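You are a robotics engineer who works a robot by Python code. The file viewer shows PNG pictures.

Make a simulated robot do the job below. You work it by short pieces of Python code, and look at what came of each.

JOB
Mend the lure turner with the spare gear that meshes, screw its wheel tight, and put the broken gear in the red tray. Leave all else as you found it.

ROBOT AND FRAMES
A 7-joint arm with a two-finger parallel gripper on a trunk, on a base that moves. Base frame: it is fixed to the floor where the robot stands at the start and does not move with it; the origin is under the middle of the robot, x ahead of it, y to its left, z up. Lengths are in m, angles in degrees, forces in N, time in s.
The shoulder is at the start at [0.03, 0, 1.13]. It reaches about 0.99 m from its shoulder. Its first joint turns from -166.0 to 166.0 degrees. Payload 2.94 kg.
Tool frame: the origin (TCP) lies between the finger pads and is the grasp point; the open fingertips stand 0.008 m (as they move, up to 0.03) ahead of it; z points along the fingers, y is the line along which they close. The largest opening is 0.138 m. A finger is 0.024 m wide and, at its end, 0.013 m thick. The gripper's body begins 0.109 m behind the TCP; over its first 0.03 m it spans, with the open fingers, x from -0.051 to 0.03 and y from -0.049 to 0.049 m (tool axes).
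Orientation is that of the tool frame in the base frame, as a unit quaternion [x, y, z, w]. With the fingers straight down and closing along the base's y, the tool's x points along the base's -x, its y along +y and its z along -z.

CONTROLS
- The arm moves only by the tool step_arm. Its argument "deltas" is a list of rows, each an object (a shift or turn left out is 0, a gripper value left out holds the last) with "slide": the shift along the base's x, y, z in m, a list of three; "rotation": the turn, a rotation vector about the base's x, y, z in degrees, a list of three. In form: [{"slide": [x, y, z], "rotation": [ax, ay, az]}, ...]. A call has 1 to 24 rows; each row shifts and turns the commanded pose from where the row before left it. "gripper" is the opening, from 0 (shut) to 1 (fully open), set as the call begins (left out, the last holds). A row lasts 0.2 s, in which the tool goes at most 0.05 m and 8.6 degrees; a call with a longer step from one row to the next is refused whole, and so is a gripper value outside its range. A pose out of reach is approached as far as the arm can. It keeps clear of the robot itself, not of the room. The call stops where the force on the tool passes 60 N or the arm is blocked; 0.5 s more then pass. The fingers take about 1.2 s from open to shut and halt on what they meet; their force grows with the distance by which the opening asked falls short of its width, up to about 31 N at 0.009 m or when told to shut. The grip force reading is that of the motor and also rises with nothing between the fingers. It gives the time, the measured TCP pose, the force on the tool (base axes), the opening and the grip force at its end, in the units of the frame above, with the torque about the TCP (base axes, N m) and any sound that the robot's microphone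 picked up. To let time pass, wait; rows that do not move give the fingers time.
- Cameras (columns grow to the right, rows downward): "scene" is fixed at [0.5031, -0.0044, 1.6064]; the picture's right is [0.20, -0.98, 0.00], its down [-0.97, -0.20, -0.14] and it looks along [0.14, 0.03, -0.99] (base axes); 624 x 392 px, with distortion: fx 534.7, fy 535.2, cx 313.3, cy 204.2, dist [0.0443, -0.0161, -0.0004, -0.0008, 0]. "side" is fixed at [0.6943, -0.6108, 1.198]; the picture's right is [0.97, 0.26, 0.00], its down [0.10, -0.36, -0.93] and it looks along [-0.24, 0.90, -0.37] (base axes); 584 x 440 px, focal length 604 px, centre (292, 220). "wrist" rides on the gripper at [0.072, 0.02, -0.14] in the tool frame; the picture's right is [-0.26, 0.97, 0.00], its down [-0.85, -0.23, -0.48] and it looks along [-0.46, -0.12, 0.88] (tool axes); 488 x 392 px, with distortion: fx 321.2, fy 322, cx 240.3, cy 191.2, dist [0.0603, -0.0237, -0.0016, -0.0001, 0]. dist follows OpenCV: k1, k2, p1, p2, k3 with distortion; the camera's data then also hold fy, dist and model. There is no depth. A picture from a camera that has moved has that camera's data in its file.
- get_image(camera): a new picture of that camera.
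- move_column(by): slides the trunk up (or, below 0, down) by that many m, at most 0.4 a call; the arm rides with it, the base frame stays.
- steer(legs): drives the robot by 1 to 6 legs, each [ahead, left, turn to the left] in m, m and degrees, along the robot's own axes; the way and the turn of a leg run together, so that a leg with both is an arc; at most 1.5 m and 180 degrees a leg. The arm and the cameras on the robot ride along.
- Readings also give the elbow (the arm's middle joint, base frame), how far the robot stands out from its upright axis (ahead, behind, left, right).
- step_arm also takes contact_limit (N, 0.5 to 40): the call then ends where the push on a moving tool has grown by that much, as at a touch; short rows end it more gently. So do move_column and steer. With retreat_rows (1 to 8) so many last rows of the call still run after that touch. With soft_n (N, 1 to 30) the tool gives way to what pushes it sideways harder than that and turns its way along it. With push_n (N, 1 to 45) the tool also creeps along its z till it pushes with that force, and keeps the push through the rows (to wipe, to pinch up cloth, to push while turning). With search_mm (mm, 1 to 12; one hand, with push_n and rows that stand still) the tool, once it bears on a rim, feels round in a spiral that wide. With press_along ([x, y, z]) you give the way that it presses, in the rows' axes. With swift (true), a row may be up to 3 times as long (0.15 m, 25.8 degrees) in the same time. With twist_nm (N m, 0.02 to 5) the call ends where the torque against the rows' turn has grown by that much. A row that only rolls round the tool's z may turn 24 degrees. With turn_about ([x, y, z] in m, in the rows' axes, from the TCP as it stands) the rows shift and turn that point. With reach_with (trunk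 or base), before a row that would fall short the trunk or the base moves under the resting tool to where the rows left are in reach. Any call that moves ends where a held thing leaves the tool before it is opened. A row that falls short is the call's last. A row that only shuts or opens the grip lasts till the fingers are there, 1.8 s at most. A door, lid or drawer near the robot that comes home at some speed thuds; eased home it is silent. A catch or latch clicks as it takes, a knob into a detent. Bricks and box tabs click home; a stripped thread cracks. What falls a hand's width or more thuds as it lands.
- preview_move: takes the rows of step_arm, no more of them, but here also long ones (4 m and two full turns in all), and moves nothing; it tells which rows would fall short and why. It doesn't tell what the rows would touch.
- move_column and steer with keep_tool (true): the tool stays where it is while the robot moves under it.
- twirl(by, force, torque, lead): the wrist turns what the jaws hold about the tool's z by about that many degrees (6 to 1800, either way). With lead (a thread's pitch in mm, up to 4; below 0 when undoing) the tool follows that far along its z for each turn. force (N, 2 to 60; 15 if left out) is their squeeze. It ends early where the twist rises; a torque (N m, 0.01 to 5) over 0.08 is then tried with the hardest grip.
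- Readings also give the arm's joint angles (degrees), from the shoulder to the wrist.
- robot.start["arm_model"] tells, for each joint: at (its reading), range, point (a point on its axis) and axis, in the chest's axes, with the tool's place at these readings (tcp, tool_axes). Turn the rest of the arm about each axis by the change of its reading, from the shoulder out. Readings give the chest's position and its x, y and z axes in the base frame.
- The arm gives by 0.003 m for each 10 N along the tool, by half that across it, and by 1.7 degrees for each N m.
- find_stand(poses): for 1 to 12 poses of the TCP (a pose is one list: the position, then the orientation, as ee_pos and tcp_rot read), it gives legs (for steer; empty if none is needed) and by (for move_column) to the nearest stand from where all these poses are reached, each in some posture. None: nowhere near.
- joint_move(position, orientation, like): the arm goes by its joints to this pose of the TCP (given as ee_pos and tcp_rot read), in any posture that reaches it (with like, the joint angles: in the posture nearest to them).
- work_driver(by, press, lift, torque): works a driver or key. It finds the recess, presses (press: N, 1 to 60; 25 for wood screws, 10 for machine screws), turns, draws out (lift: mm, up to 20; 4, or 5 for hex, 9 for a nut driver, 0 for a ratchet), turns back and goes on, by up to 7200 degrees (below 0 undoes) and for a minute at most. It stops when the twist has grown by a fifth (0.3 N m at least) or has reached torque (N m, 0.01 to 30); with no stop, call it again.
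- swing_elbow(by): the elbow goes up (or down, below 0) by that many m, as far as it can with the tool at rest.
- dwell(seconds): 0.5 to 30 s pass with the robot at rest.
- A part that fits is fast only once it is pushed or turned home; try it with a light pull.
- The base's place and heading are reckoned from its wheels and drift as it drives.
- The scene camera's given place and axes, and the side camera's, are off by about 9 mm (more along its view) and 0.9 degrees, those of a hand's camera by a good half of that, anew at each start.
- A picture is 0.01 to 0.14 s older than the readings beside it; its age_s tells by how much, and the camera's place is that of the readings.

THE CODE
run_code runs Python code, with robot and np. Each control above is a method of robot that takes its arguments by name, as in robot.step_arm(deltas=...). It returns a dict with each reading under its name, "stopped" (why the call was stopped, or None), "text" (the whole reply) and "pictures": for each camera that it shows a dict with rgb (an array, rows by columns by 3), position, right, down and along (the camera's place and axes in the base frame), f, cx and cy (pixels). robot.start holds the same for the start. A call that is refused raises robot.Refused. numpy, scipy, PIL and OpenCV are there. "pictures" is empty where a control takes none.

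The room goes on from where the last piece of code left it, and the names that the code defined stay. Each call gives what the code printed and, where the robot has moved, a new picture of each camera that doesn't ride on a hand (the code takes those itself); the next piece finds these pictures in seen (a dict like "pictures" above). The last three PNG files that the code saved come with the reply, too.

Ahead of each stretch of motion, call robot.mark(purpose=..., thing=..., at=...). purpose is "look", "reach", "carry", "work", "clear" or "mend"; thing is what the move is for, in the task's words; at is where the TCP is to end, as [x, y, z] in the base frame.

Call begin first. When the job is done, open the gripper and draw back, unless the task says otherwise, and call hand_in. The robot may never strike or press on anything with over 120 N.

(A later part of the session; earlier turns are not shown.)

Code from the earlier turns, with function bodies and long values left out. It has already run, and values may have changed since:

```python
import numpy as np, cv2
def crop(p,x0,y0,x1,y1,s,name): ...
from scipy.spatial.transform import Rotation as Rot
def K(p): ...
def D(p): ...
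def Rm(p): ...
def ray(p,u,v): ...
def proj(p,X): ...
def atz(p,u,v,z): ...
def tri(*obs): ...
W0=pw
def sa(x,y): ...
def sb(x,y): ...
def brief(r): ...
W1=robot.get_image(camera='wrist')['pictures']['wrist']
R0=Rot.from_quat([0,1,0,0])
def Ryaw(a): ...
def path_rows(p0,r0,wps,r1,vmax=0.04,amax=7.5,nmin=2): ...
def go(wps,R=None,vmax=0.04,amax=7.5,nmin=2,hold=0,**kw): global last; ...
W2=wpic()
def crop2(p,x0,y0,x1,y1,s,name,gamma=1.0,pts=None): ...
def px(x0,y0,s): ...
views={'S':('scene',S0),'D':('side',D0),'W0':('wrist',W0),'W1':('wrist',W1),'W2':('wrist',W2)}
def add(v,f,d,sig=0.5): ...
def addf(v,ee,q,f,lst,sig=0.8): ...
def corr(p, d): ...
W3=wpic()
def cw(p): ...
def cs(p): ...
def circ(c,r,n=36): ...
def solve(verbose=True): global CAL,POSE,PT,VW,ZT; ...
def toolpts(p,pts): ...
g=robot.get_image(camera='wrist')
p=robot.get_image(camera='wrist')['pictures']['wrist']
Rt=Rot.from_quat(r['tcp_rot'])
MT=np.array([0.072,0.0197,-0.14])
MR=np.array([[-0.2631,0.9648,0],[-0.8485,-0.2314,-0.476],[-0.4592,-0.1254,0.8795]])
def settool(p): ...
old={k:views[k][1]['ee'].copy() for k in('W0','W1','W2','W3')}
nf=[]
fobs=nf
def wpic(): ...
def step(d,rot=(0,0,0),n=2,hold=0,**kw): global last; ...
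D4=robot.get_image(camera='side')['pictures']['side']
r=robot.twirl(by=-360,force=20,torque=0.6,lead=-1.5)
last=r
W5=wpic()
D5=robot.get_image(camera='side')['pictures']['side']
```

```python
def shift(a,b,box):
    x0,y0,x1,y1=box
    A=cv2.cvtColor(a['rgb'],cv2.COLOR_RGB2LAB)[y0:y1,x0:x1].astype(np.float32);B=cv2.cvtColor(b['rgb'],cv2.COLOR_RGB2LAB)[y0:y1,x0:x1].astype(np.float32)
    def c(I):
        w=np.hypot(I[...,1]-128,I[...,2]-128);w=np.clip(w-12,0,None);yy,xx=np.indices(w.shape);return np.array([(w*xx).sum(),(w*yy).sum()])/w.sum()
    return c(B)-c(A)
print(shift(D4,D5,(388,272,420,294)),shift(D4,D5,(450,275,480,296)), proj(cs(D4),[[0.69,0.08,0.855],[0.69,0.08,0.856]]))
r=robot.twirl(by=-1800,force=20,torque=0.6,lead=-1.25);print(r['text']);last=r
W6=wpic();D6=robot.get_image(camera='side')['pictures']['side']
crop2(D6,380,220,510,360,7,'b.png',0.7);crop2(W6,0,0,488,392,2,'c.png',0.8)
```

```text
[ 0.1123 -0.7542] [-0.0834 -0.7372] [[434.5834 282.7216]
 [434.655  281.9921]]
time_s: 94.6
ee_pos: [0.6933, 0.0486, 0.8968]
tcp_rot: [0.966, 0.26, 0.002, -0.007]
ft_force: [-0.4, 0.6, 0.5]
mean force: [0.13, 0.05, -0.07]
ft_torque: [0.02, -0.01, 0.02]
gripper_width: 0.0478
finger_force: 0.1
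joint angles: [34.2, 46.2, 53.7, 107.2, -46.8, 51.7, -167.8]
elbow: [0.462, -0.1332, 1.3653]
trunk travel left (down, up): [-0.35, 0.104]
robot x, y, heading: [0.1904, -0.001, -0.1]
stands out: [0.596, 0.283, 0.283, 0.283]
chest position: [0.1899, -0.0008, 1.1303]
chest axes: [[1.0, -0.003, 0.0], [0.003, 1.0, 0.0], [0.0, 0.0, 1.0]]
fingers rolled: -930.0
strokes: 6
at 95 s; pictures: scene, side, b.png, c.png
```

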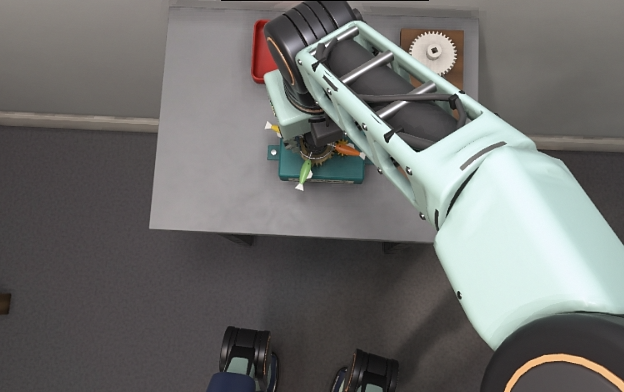

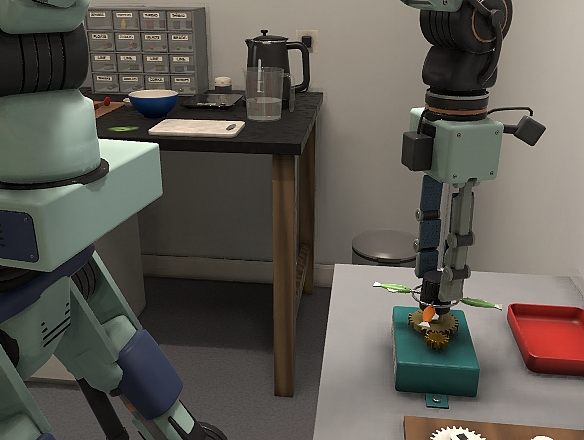

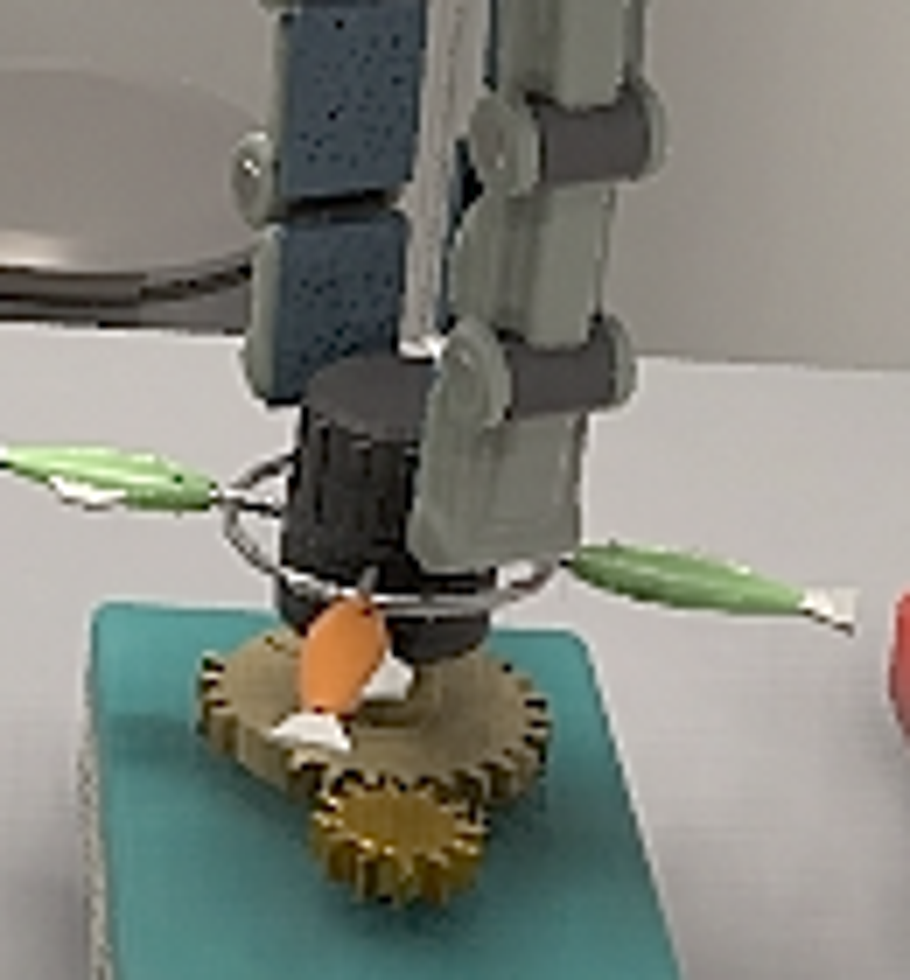

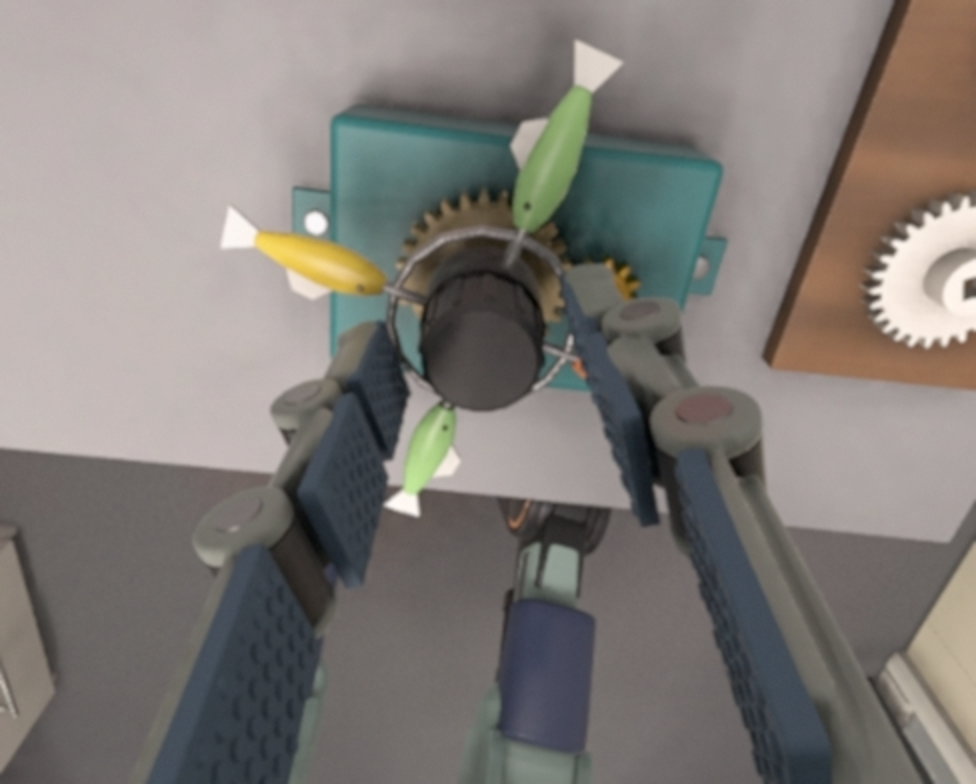

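```python
r=robot.twirl(by=-1800,force=20,torque=0.6,lead=-1.0);print(r['text']);last=r
W7=wpic();D7=robot.get_image(camera='side')['pictures']['side']
crop2(D7,370,220,510,360,7,'b.png',0.7);crop2(W7,0,0,488,392,2,'c.png',0.8)
```

```text
time_s: 110.1
ee_pos: [0.6914, 0.0485, 0.9025]
tcp_rot: [0.966, 0.26, 0.003, -0.006]
ft_force: [0.0, 0.2, -0.5]
ft_torque: [-0.02, -0.02, 0.0]
gripper_width: 0.0315
finger_force: 30.9
joint angles: [36.0, 46.5, 56.1, 107.5, -47.9, 53.0, -167.0]
elbow: [0.4579, -0.1387, 1.3639]
trunk travel left (down, up): [-0.35, 0.103]
robot x, y, heading: [0.1904, -0.001, -0.1]
stands out: [0.594, 0.283, 0.283, 0.283]
chest position: [0.1899, -0.0008, 1.13]
chest axes: [[1.0, -0.003, 0.0], [0.003, 1.0, 0.0], [0.0, 0.0, 1.0]]
fingers rolled: -180.0
strokes: 2
stopped: it has come off its thread and is still held
at 110 s; pictures: scene, side, b.png, c.png
```

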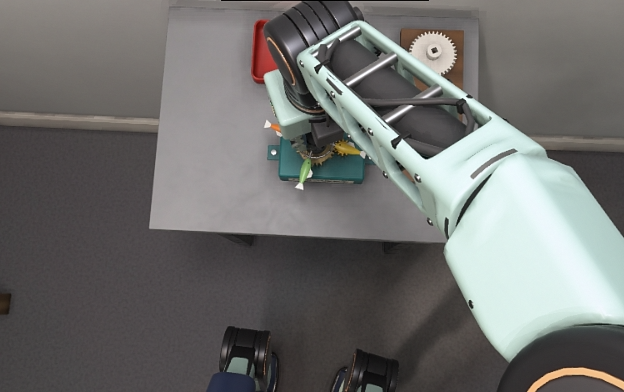

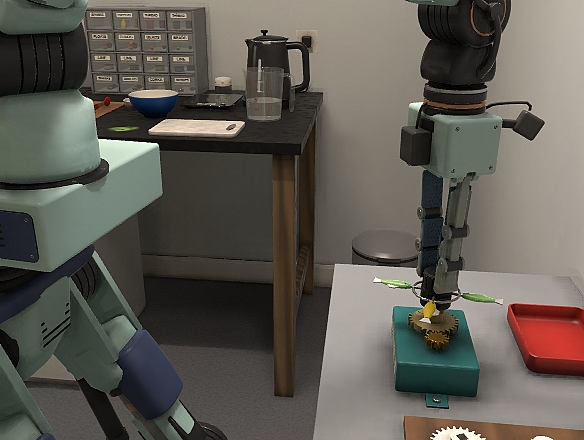

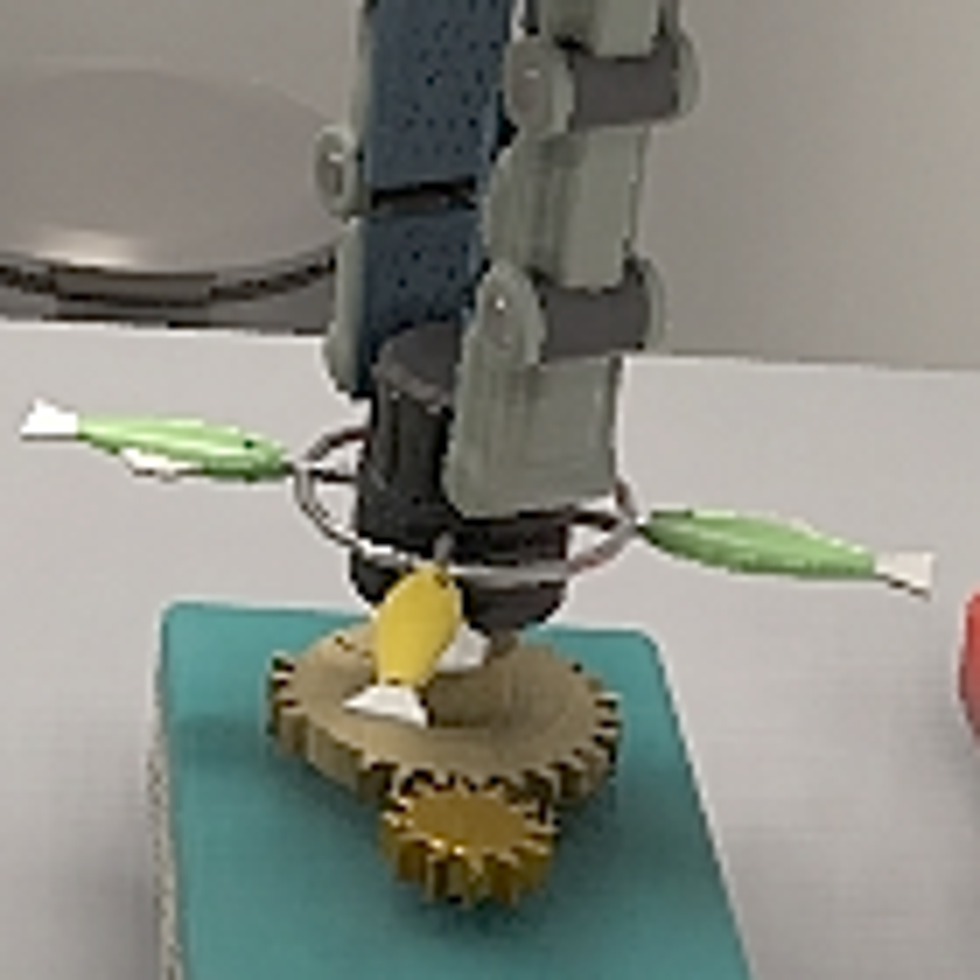

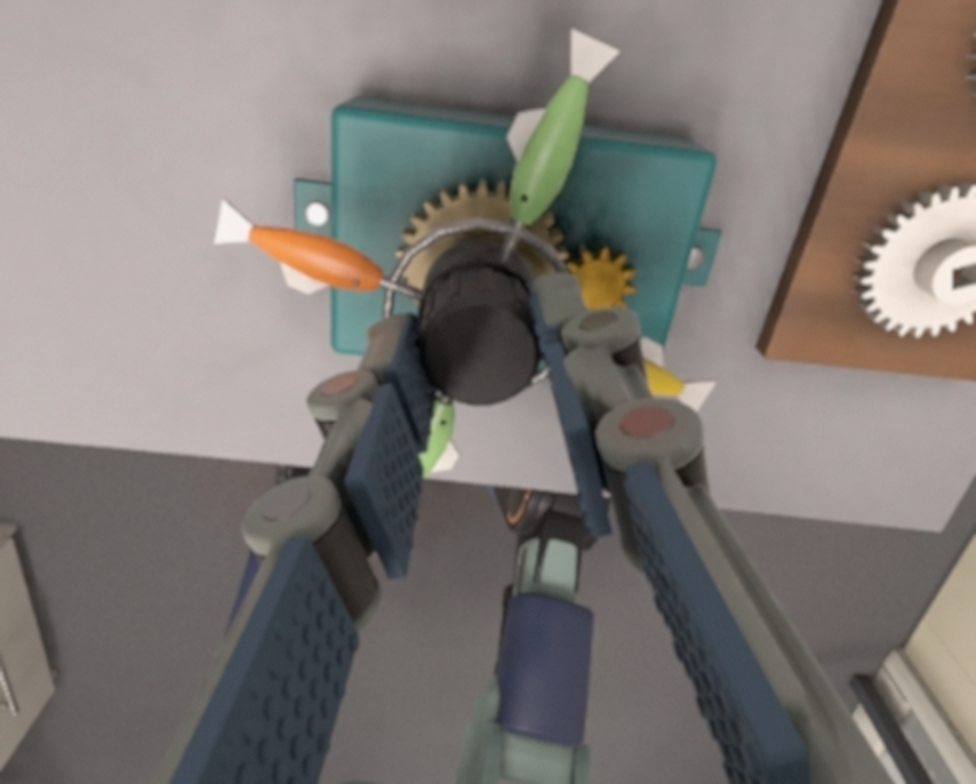

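```python
def yaw_of(q): 
    x=Rot.from_quat(q).apply([-1,0,0]);return np.degrees(np.arctan2(x[1],x[0]))
print(yaw_of(last['tcp_rot']))
PARK=np.array([0.657,0.205])
robot.mark(purpose='carry',thing='wheel of the lure turner',at=[0.657,0.205,0.83])
step([0,0,0.035],n=4)
W8=wpic();D8=robot.get_image(camera='side')['pictures']['side']
crop2(D8,370,220,510,360,7,'b.png',0.7);crop2(W8,0,0,488,392,2,'c.png',0.8)
```

```text
-149.87409064870747
stopped None | time_s 111.3 | ee_pos [0.6912, 0.0492, 0.9381] | tcp_rot [0.966, 0.26, 0.003, -0.006] | ft_force [0.4, 0.2, -0.5] | ft_torque [-0.02, -0.02, 0.0] | gripper_width 0.0315 | finger_force 31.2 | joint angles [38.9, 44.5, 60.9, 106.6, -45.7, 57.4, -168.3] |
at 111 s; pictures: scene, side, b.png, c.png
```

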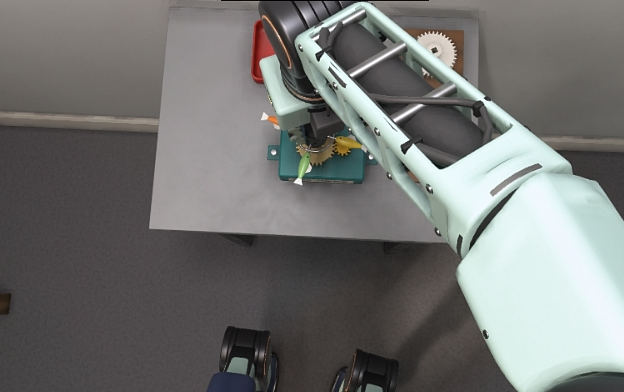

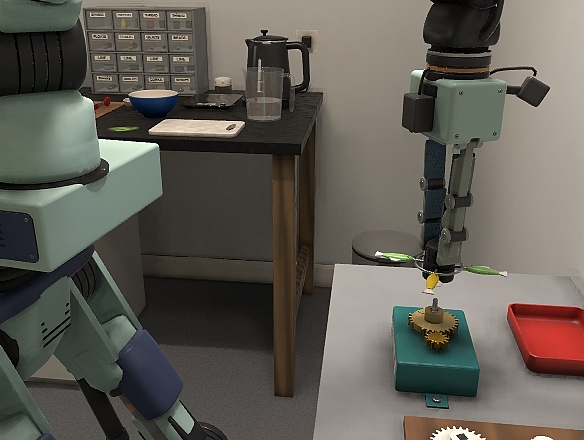

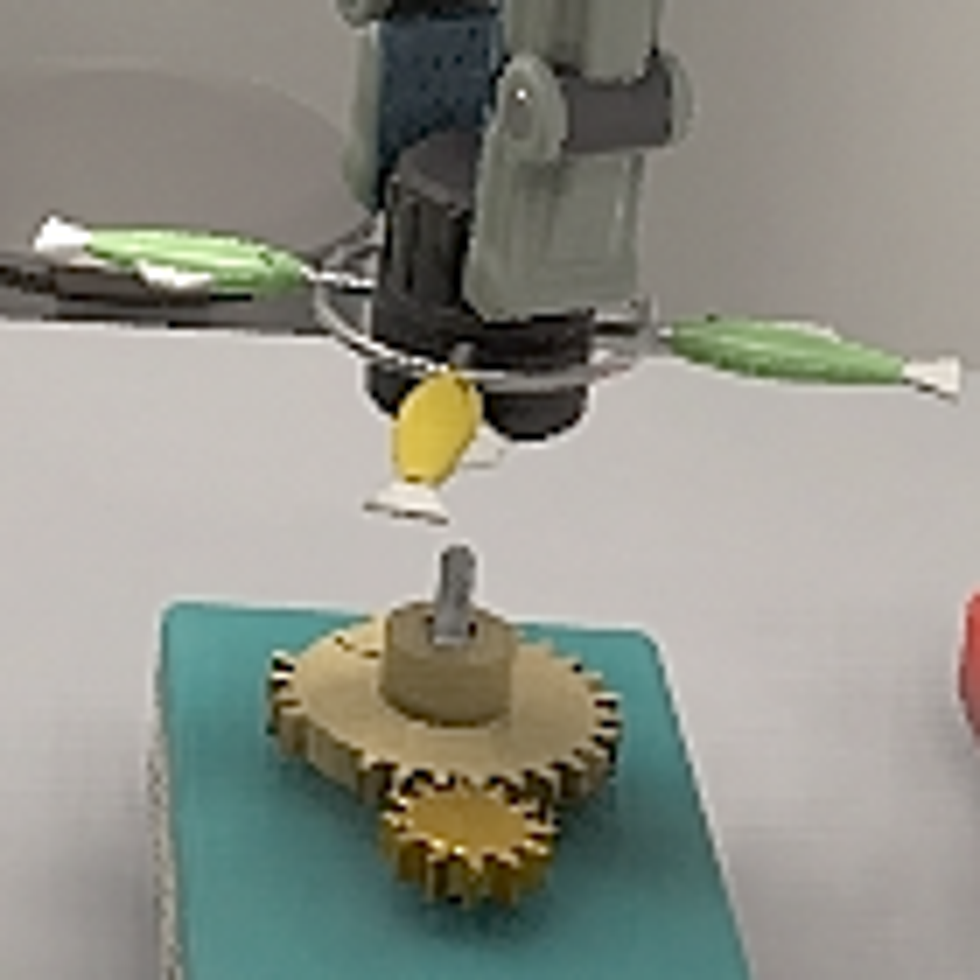

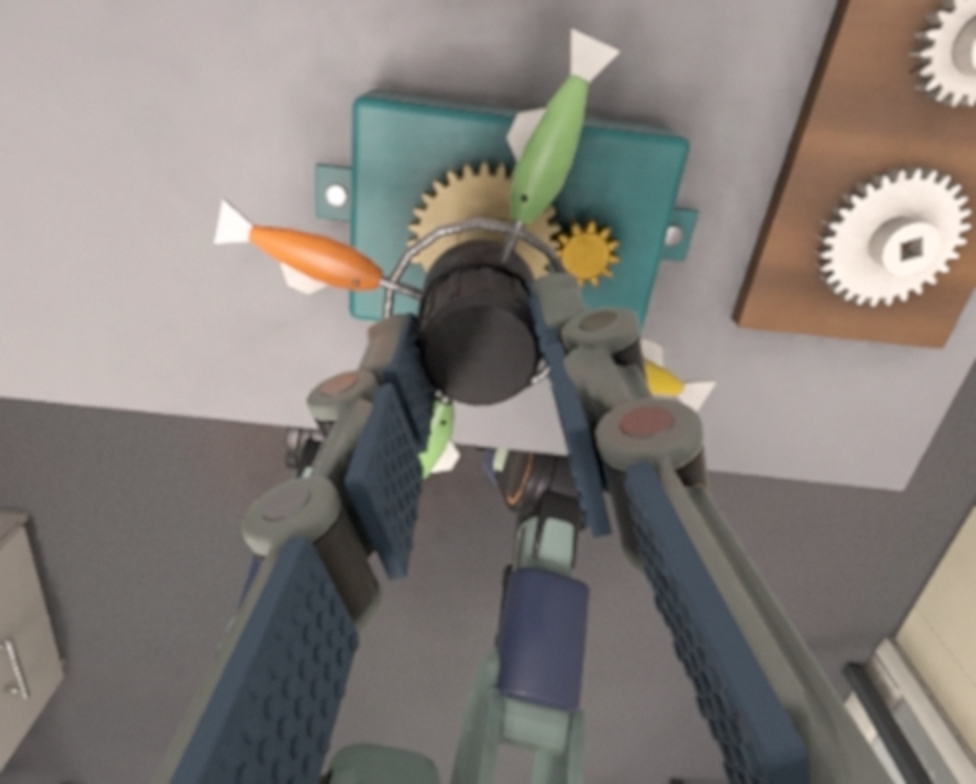

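```python
Rc=Rot.from_euler('z',-105,degrees=True)*Rot.from_quat(last['tcp_rot'])
go([[0.668,0.165,0.935],[0.657,0.205,0.905],[0.657,0.205,0.842]],Rc,amax=8.2)
step([0,0,-0.02],n=5,contact_limit=3)
W9=wpic();D9=robot.get_image(camera='side')['pictures']['side']
crop2(D9,340,220,510,360,6,'b.png',0.7);crop2(W9,0,0,488,392,2,'c.png',0.8)
```

```text
stopped None | time_s 115.2 | ee_pos [0.6578, 0.2041, 0.842] | tcp_rot [0.794, -0.608, 0.007, -0.001] | ft_force [-0.3, -0.1, -0.4] | ft_torque [-0.05, -0.01, -0.01] | gripper_width 0.0315 | finger_force 30.7 | joint angles [-2.6, 44.0, 29.6, 106.2, -34.4, 38.6, -52.5] | 
stopped stopped in row 5: the force on the tool changed by as much as was asked; the commanded pose now lies on the row's line, as far along as the tool got | time_s 116.7 | ee_pos [0.6578, 0.2052, 0.8262] | tcp_rot [0.794, -0.608, 0.007, -0.001] | ft_force [1.3, -0.4, -1.0] | ft_torque [0.01, 0.01, -0.01] | gripper_width 0.0315 | finger_force 30.9 | joint angles [-3.5, 45.6, 28.3, 106.0, -35.4, 36.9, -51.7] | 
  > stopped in row 5: the force on the tool changed by as much as was asked; the commanded pose now lies on the row's line, as far along as the tool got
at 117 s; pictures: scene, side, b.png, c.png
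```

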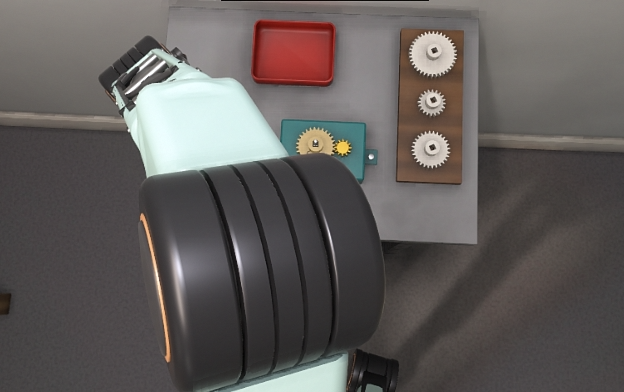

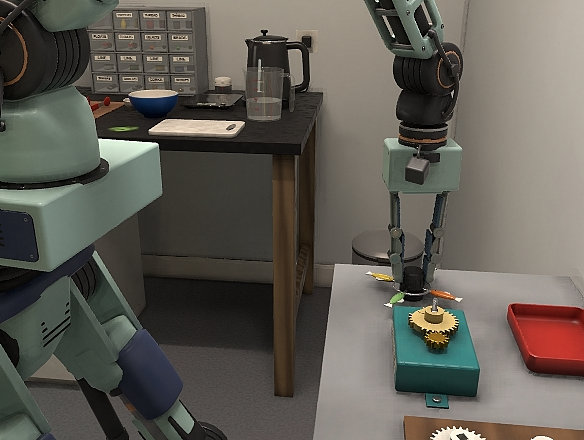

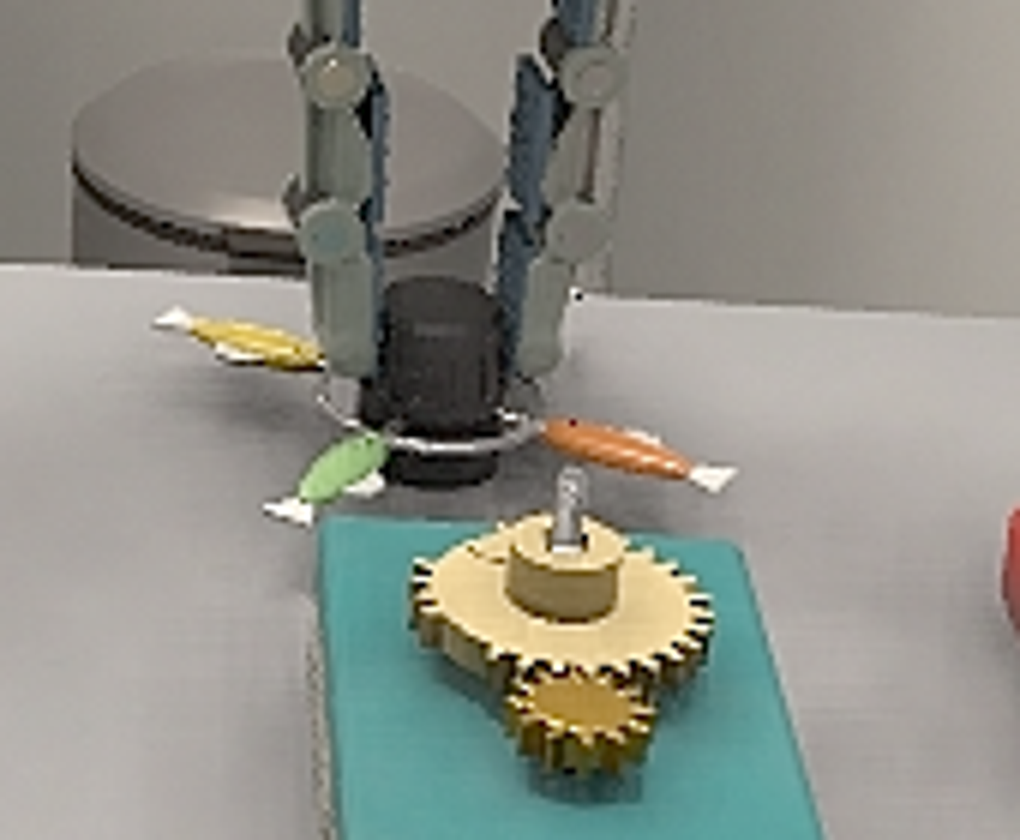

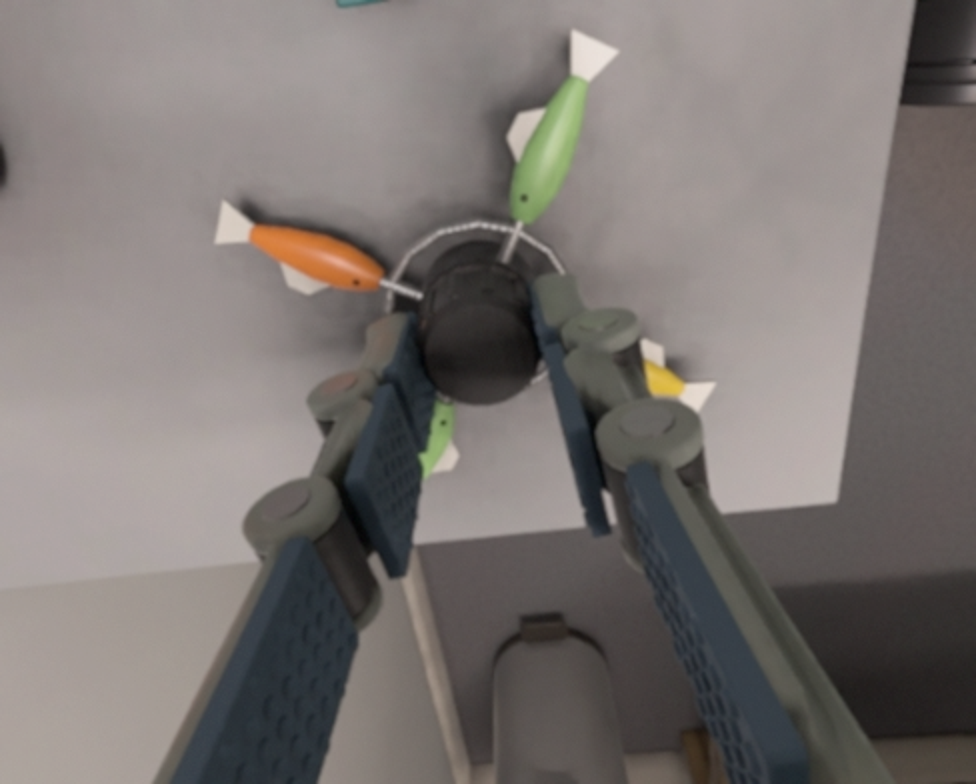

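```python
S9=seen['scene']
crop2(S9,290,120,360,170,16,'a.png',1.0)
crop2(D9,400,290,470,355,14,'b.png',1.0)
crop2(S9,400,20,465,180,7,'c.png',1.0)
print(W9['ee'],(Rot.from_quat(W9['q'])*Ryaw(105).inv()).as_rotvec(degrees=True))
```

```text
[0.6585 0.2033 0.8254] [-0.2032 -0.6843  0.1943]
at 117 s; pictures: a.png, b.png, c.png
```

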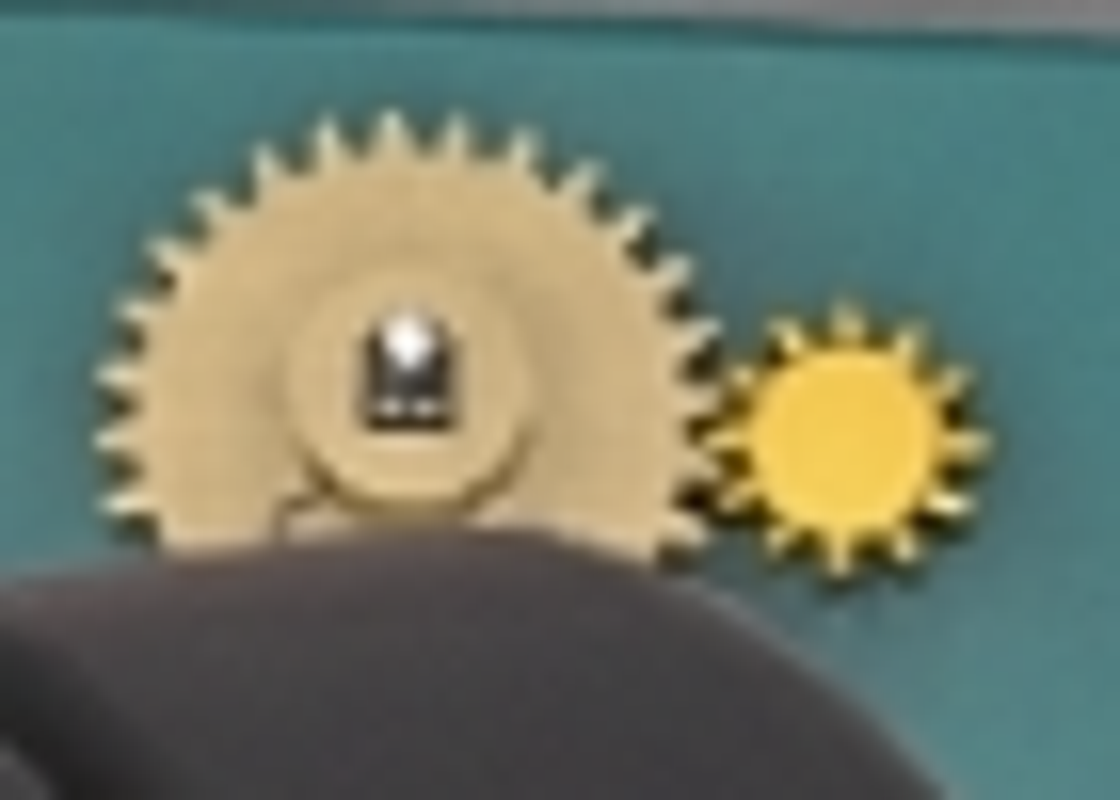

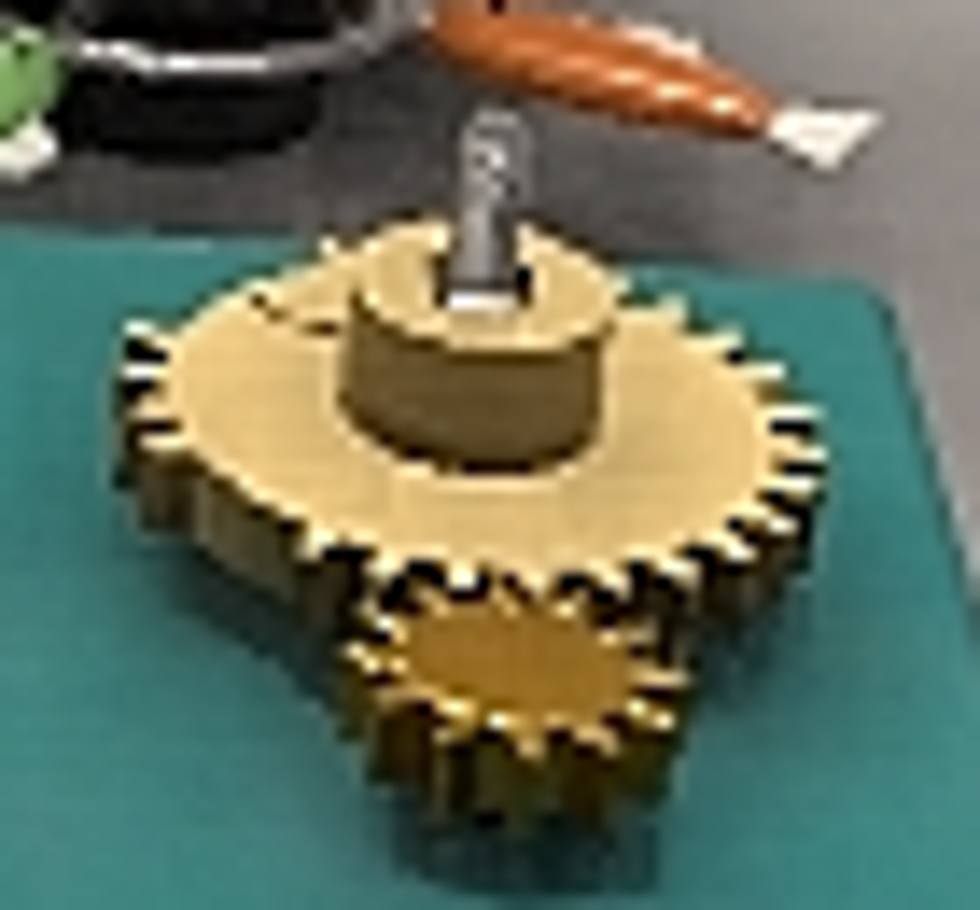

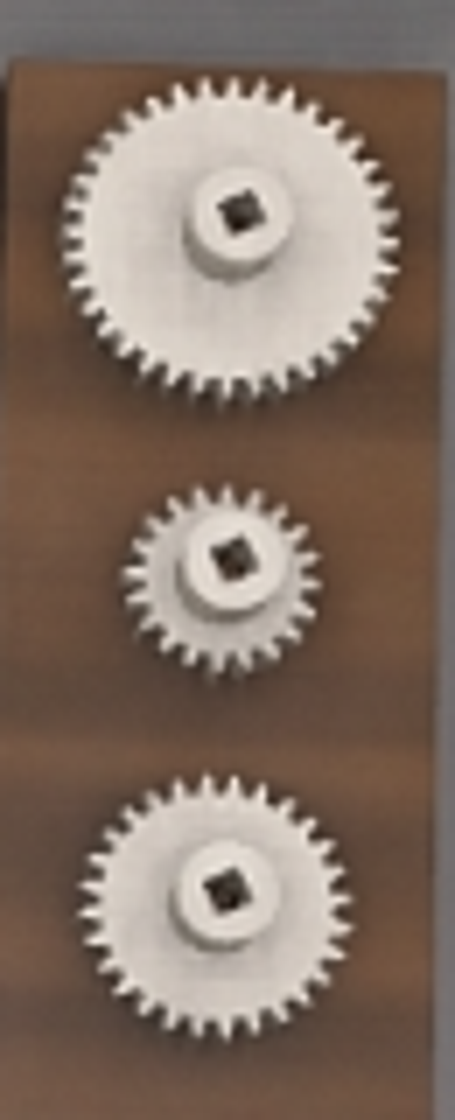

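```python
WHEEL_SET=dict(ee=0.5*(W9['ee']+np.array(last['ee_pos'])),q=W9['q'])
SH=np.array([0.6922,0.0483])
robot.mark(purpose='clear',thing='wheel of the lure turner',at=[0.658,0.204,0.86])
last=robot.step_arm(deltas=[{'slide':[0,0,0]}],gripper=0.35);brief(last)
W10=wpic()
step([0,0,0.032],n=2)
robot.mark(purpose='reach',thing='broken gear',at=[0.6922,0.0483,0.853])
go([[0.66,0.195,0.915],[0.6922,0.06,0.915],[0.6922,0.0483,0.895]],Ryaw(9),amax=8.2,gripper=0.32)
W11=wpic();D11=robot.get_image(camera='side')['pictures']['side']
crop2(D11,340,220,510,360,6,'b.png',0.7);crop2(W11,0,0,488,392,2,'c.png',0.8);crop2(W11,170,70,320,220,7,'a.png',0.9)
```

```text
stopped None | time_s 117.5 | ee_pos [0.6578, 0.2052, 0.8262] | tcp_rot [0.794, -0.608, 0.007, -0.001] | ft_force [-0.3, 0.4, 0.0] | ft_torque [0.02, 0.03, 0.0] | gripper_width 0.0485 | finger_force 0.0 | joint angles [-3.5, 45.6, 28.3, 106.0, -35.4, 36.9, -51.7] | 
stopped None | time_s 118.3 | ee_pos [0.6579, 0.2039, 0.8596] | tcp_rot [0.794, -0.608, 0.007, -0.001] | ft_force [-0.4, -0.8, 0.1] | ft_torque [-0.01, -0.03, -0.02] | gripper_width 0.0485 | finger_force 0.0 | joint angles [-1.6, 42.0, 30.8, 106.4, -33.0, 40.2, -53.6] | 
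stopped None | time_s 121.9 | ee_pos [0.6917, 0.0473, 0.895] | tcp_rot [-0.077, 0.997, 0.0, 0.002] | ft_force [0.8, 0.6, -0.4] | ft_torque [0.0, -0.01, 0.0] | gripper_width 0.0443 | finger_force 0.1 | joint angles [2.1, 33.2, 10.1, 107.7, -8.6, 39.6, 4.1] |
at 122 s; pictures: scene, side, b.png, c.png, a.png
```

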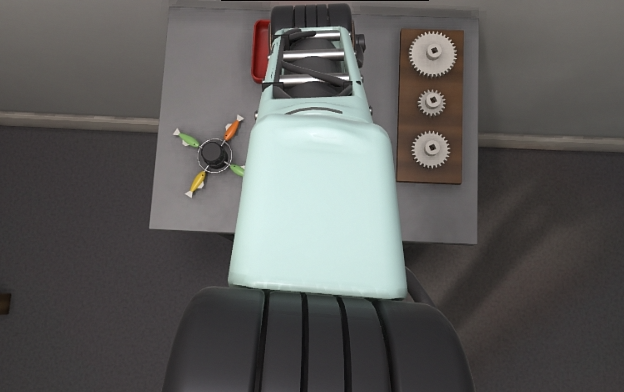

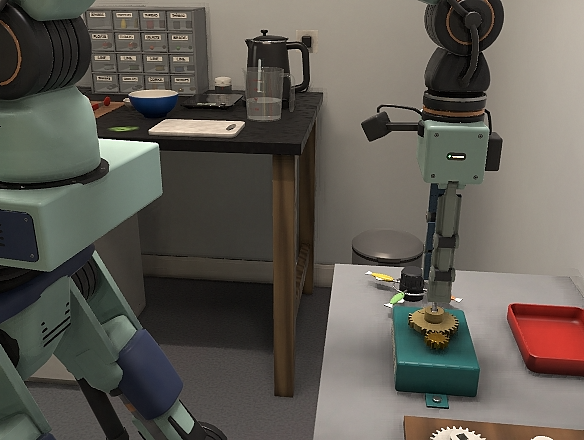

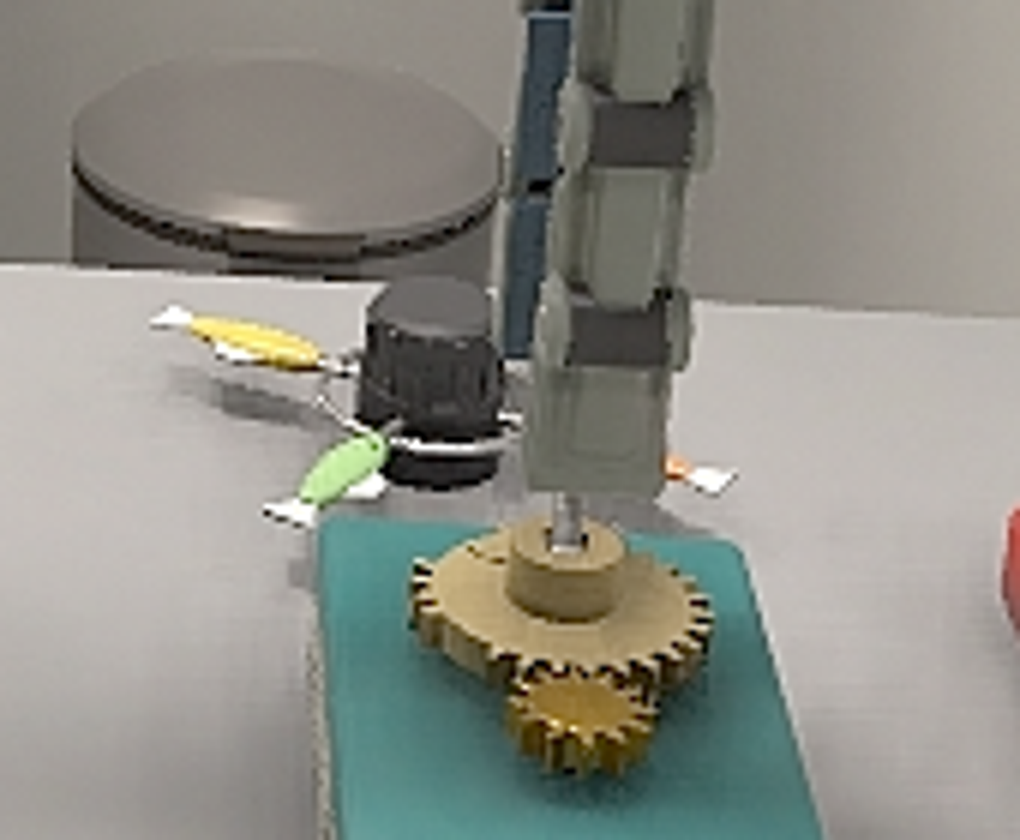

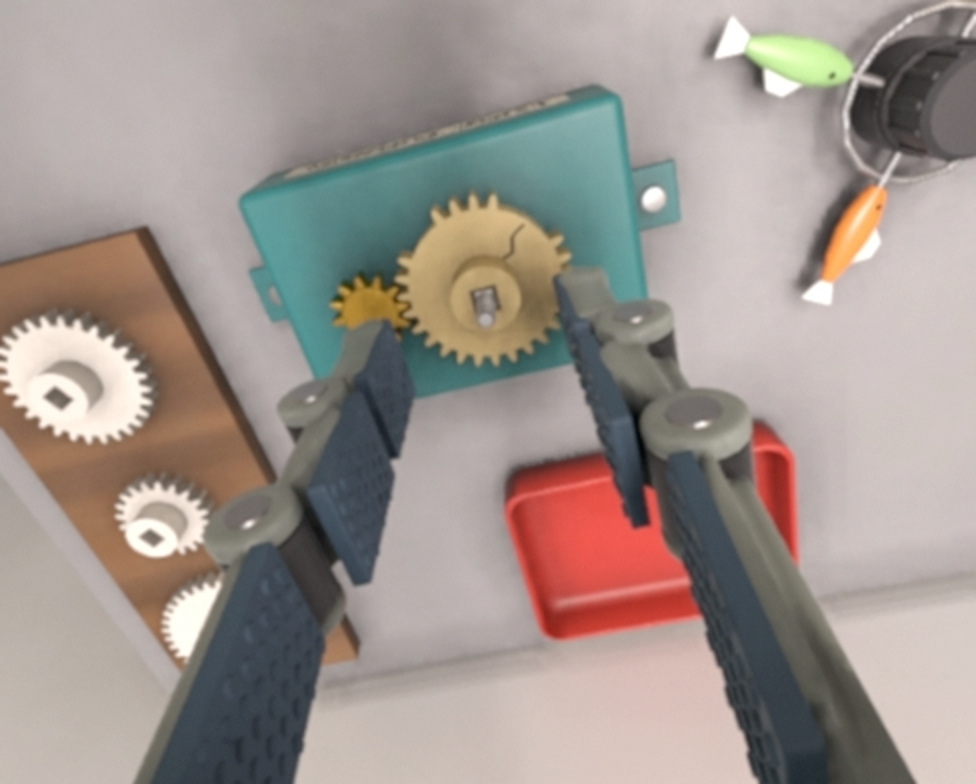

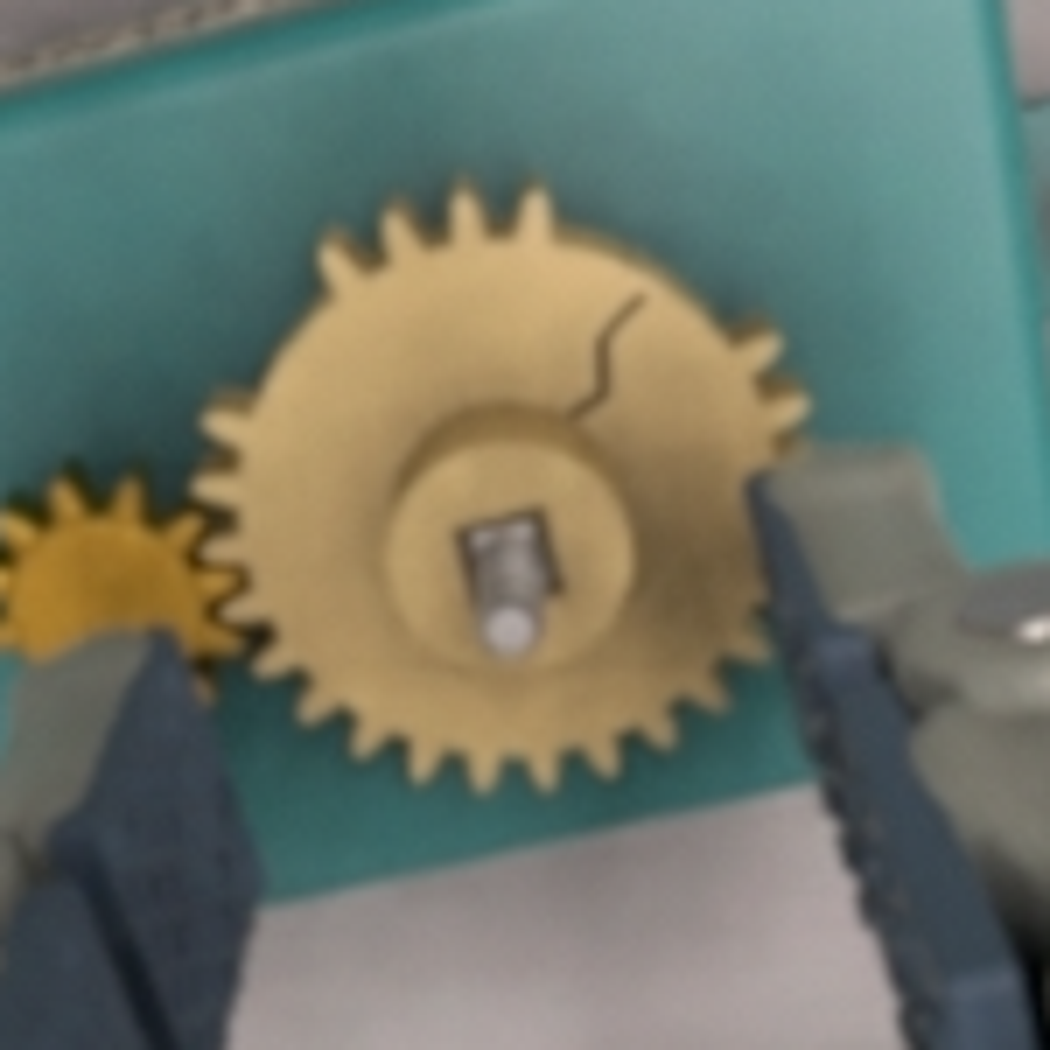

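```python
crop2(W8,140,60,488,190,4,'a.png',0.9)
crop2(W11,0,100,200,300,6,'b.png',1.0)
crop2(W11,290,0,488,160,6,'c.png',0.8)
```

```text
at 122 s; pictures: a.png, b.png, c.png
```

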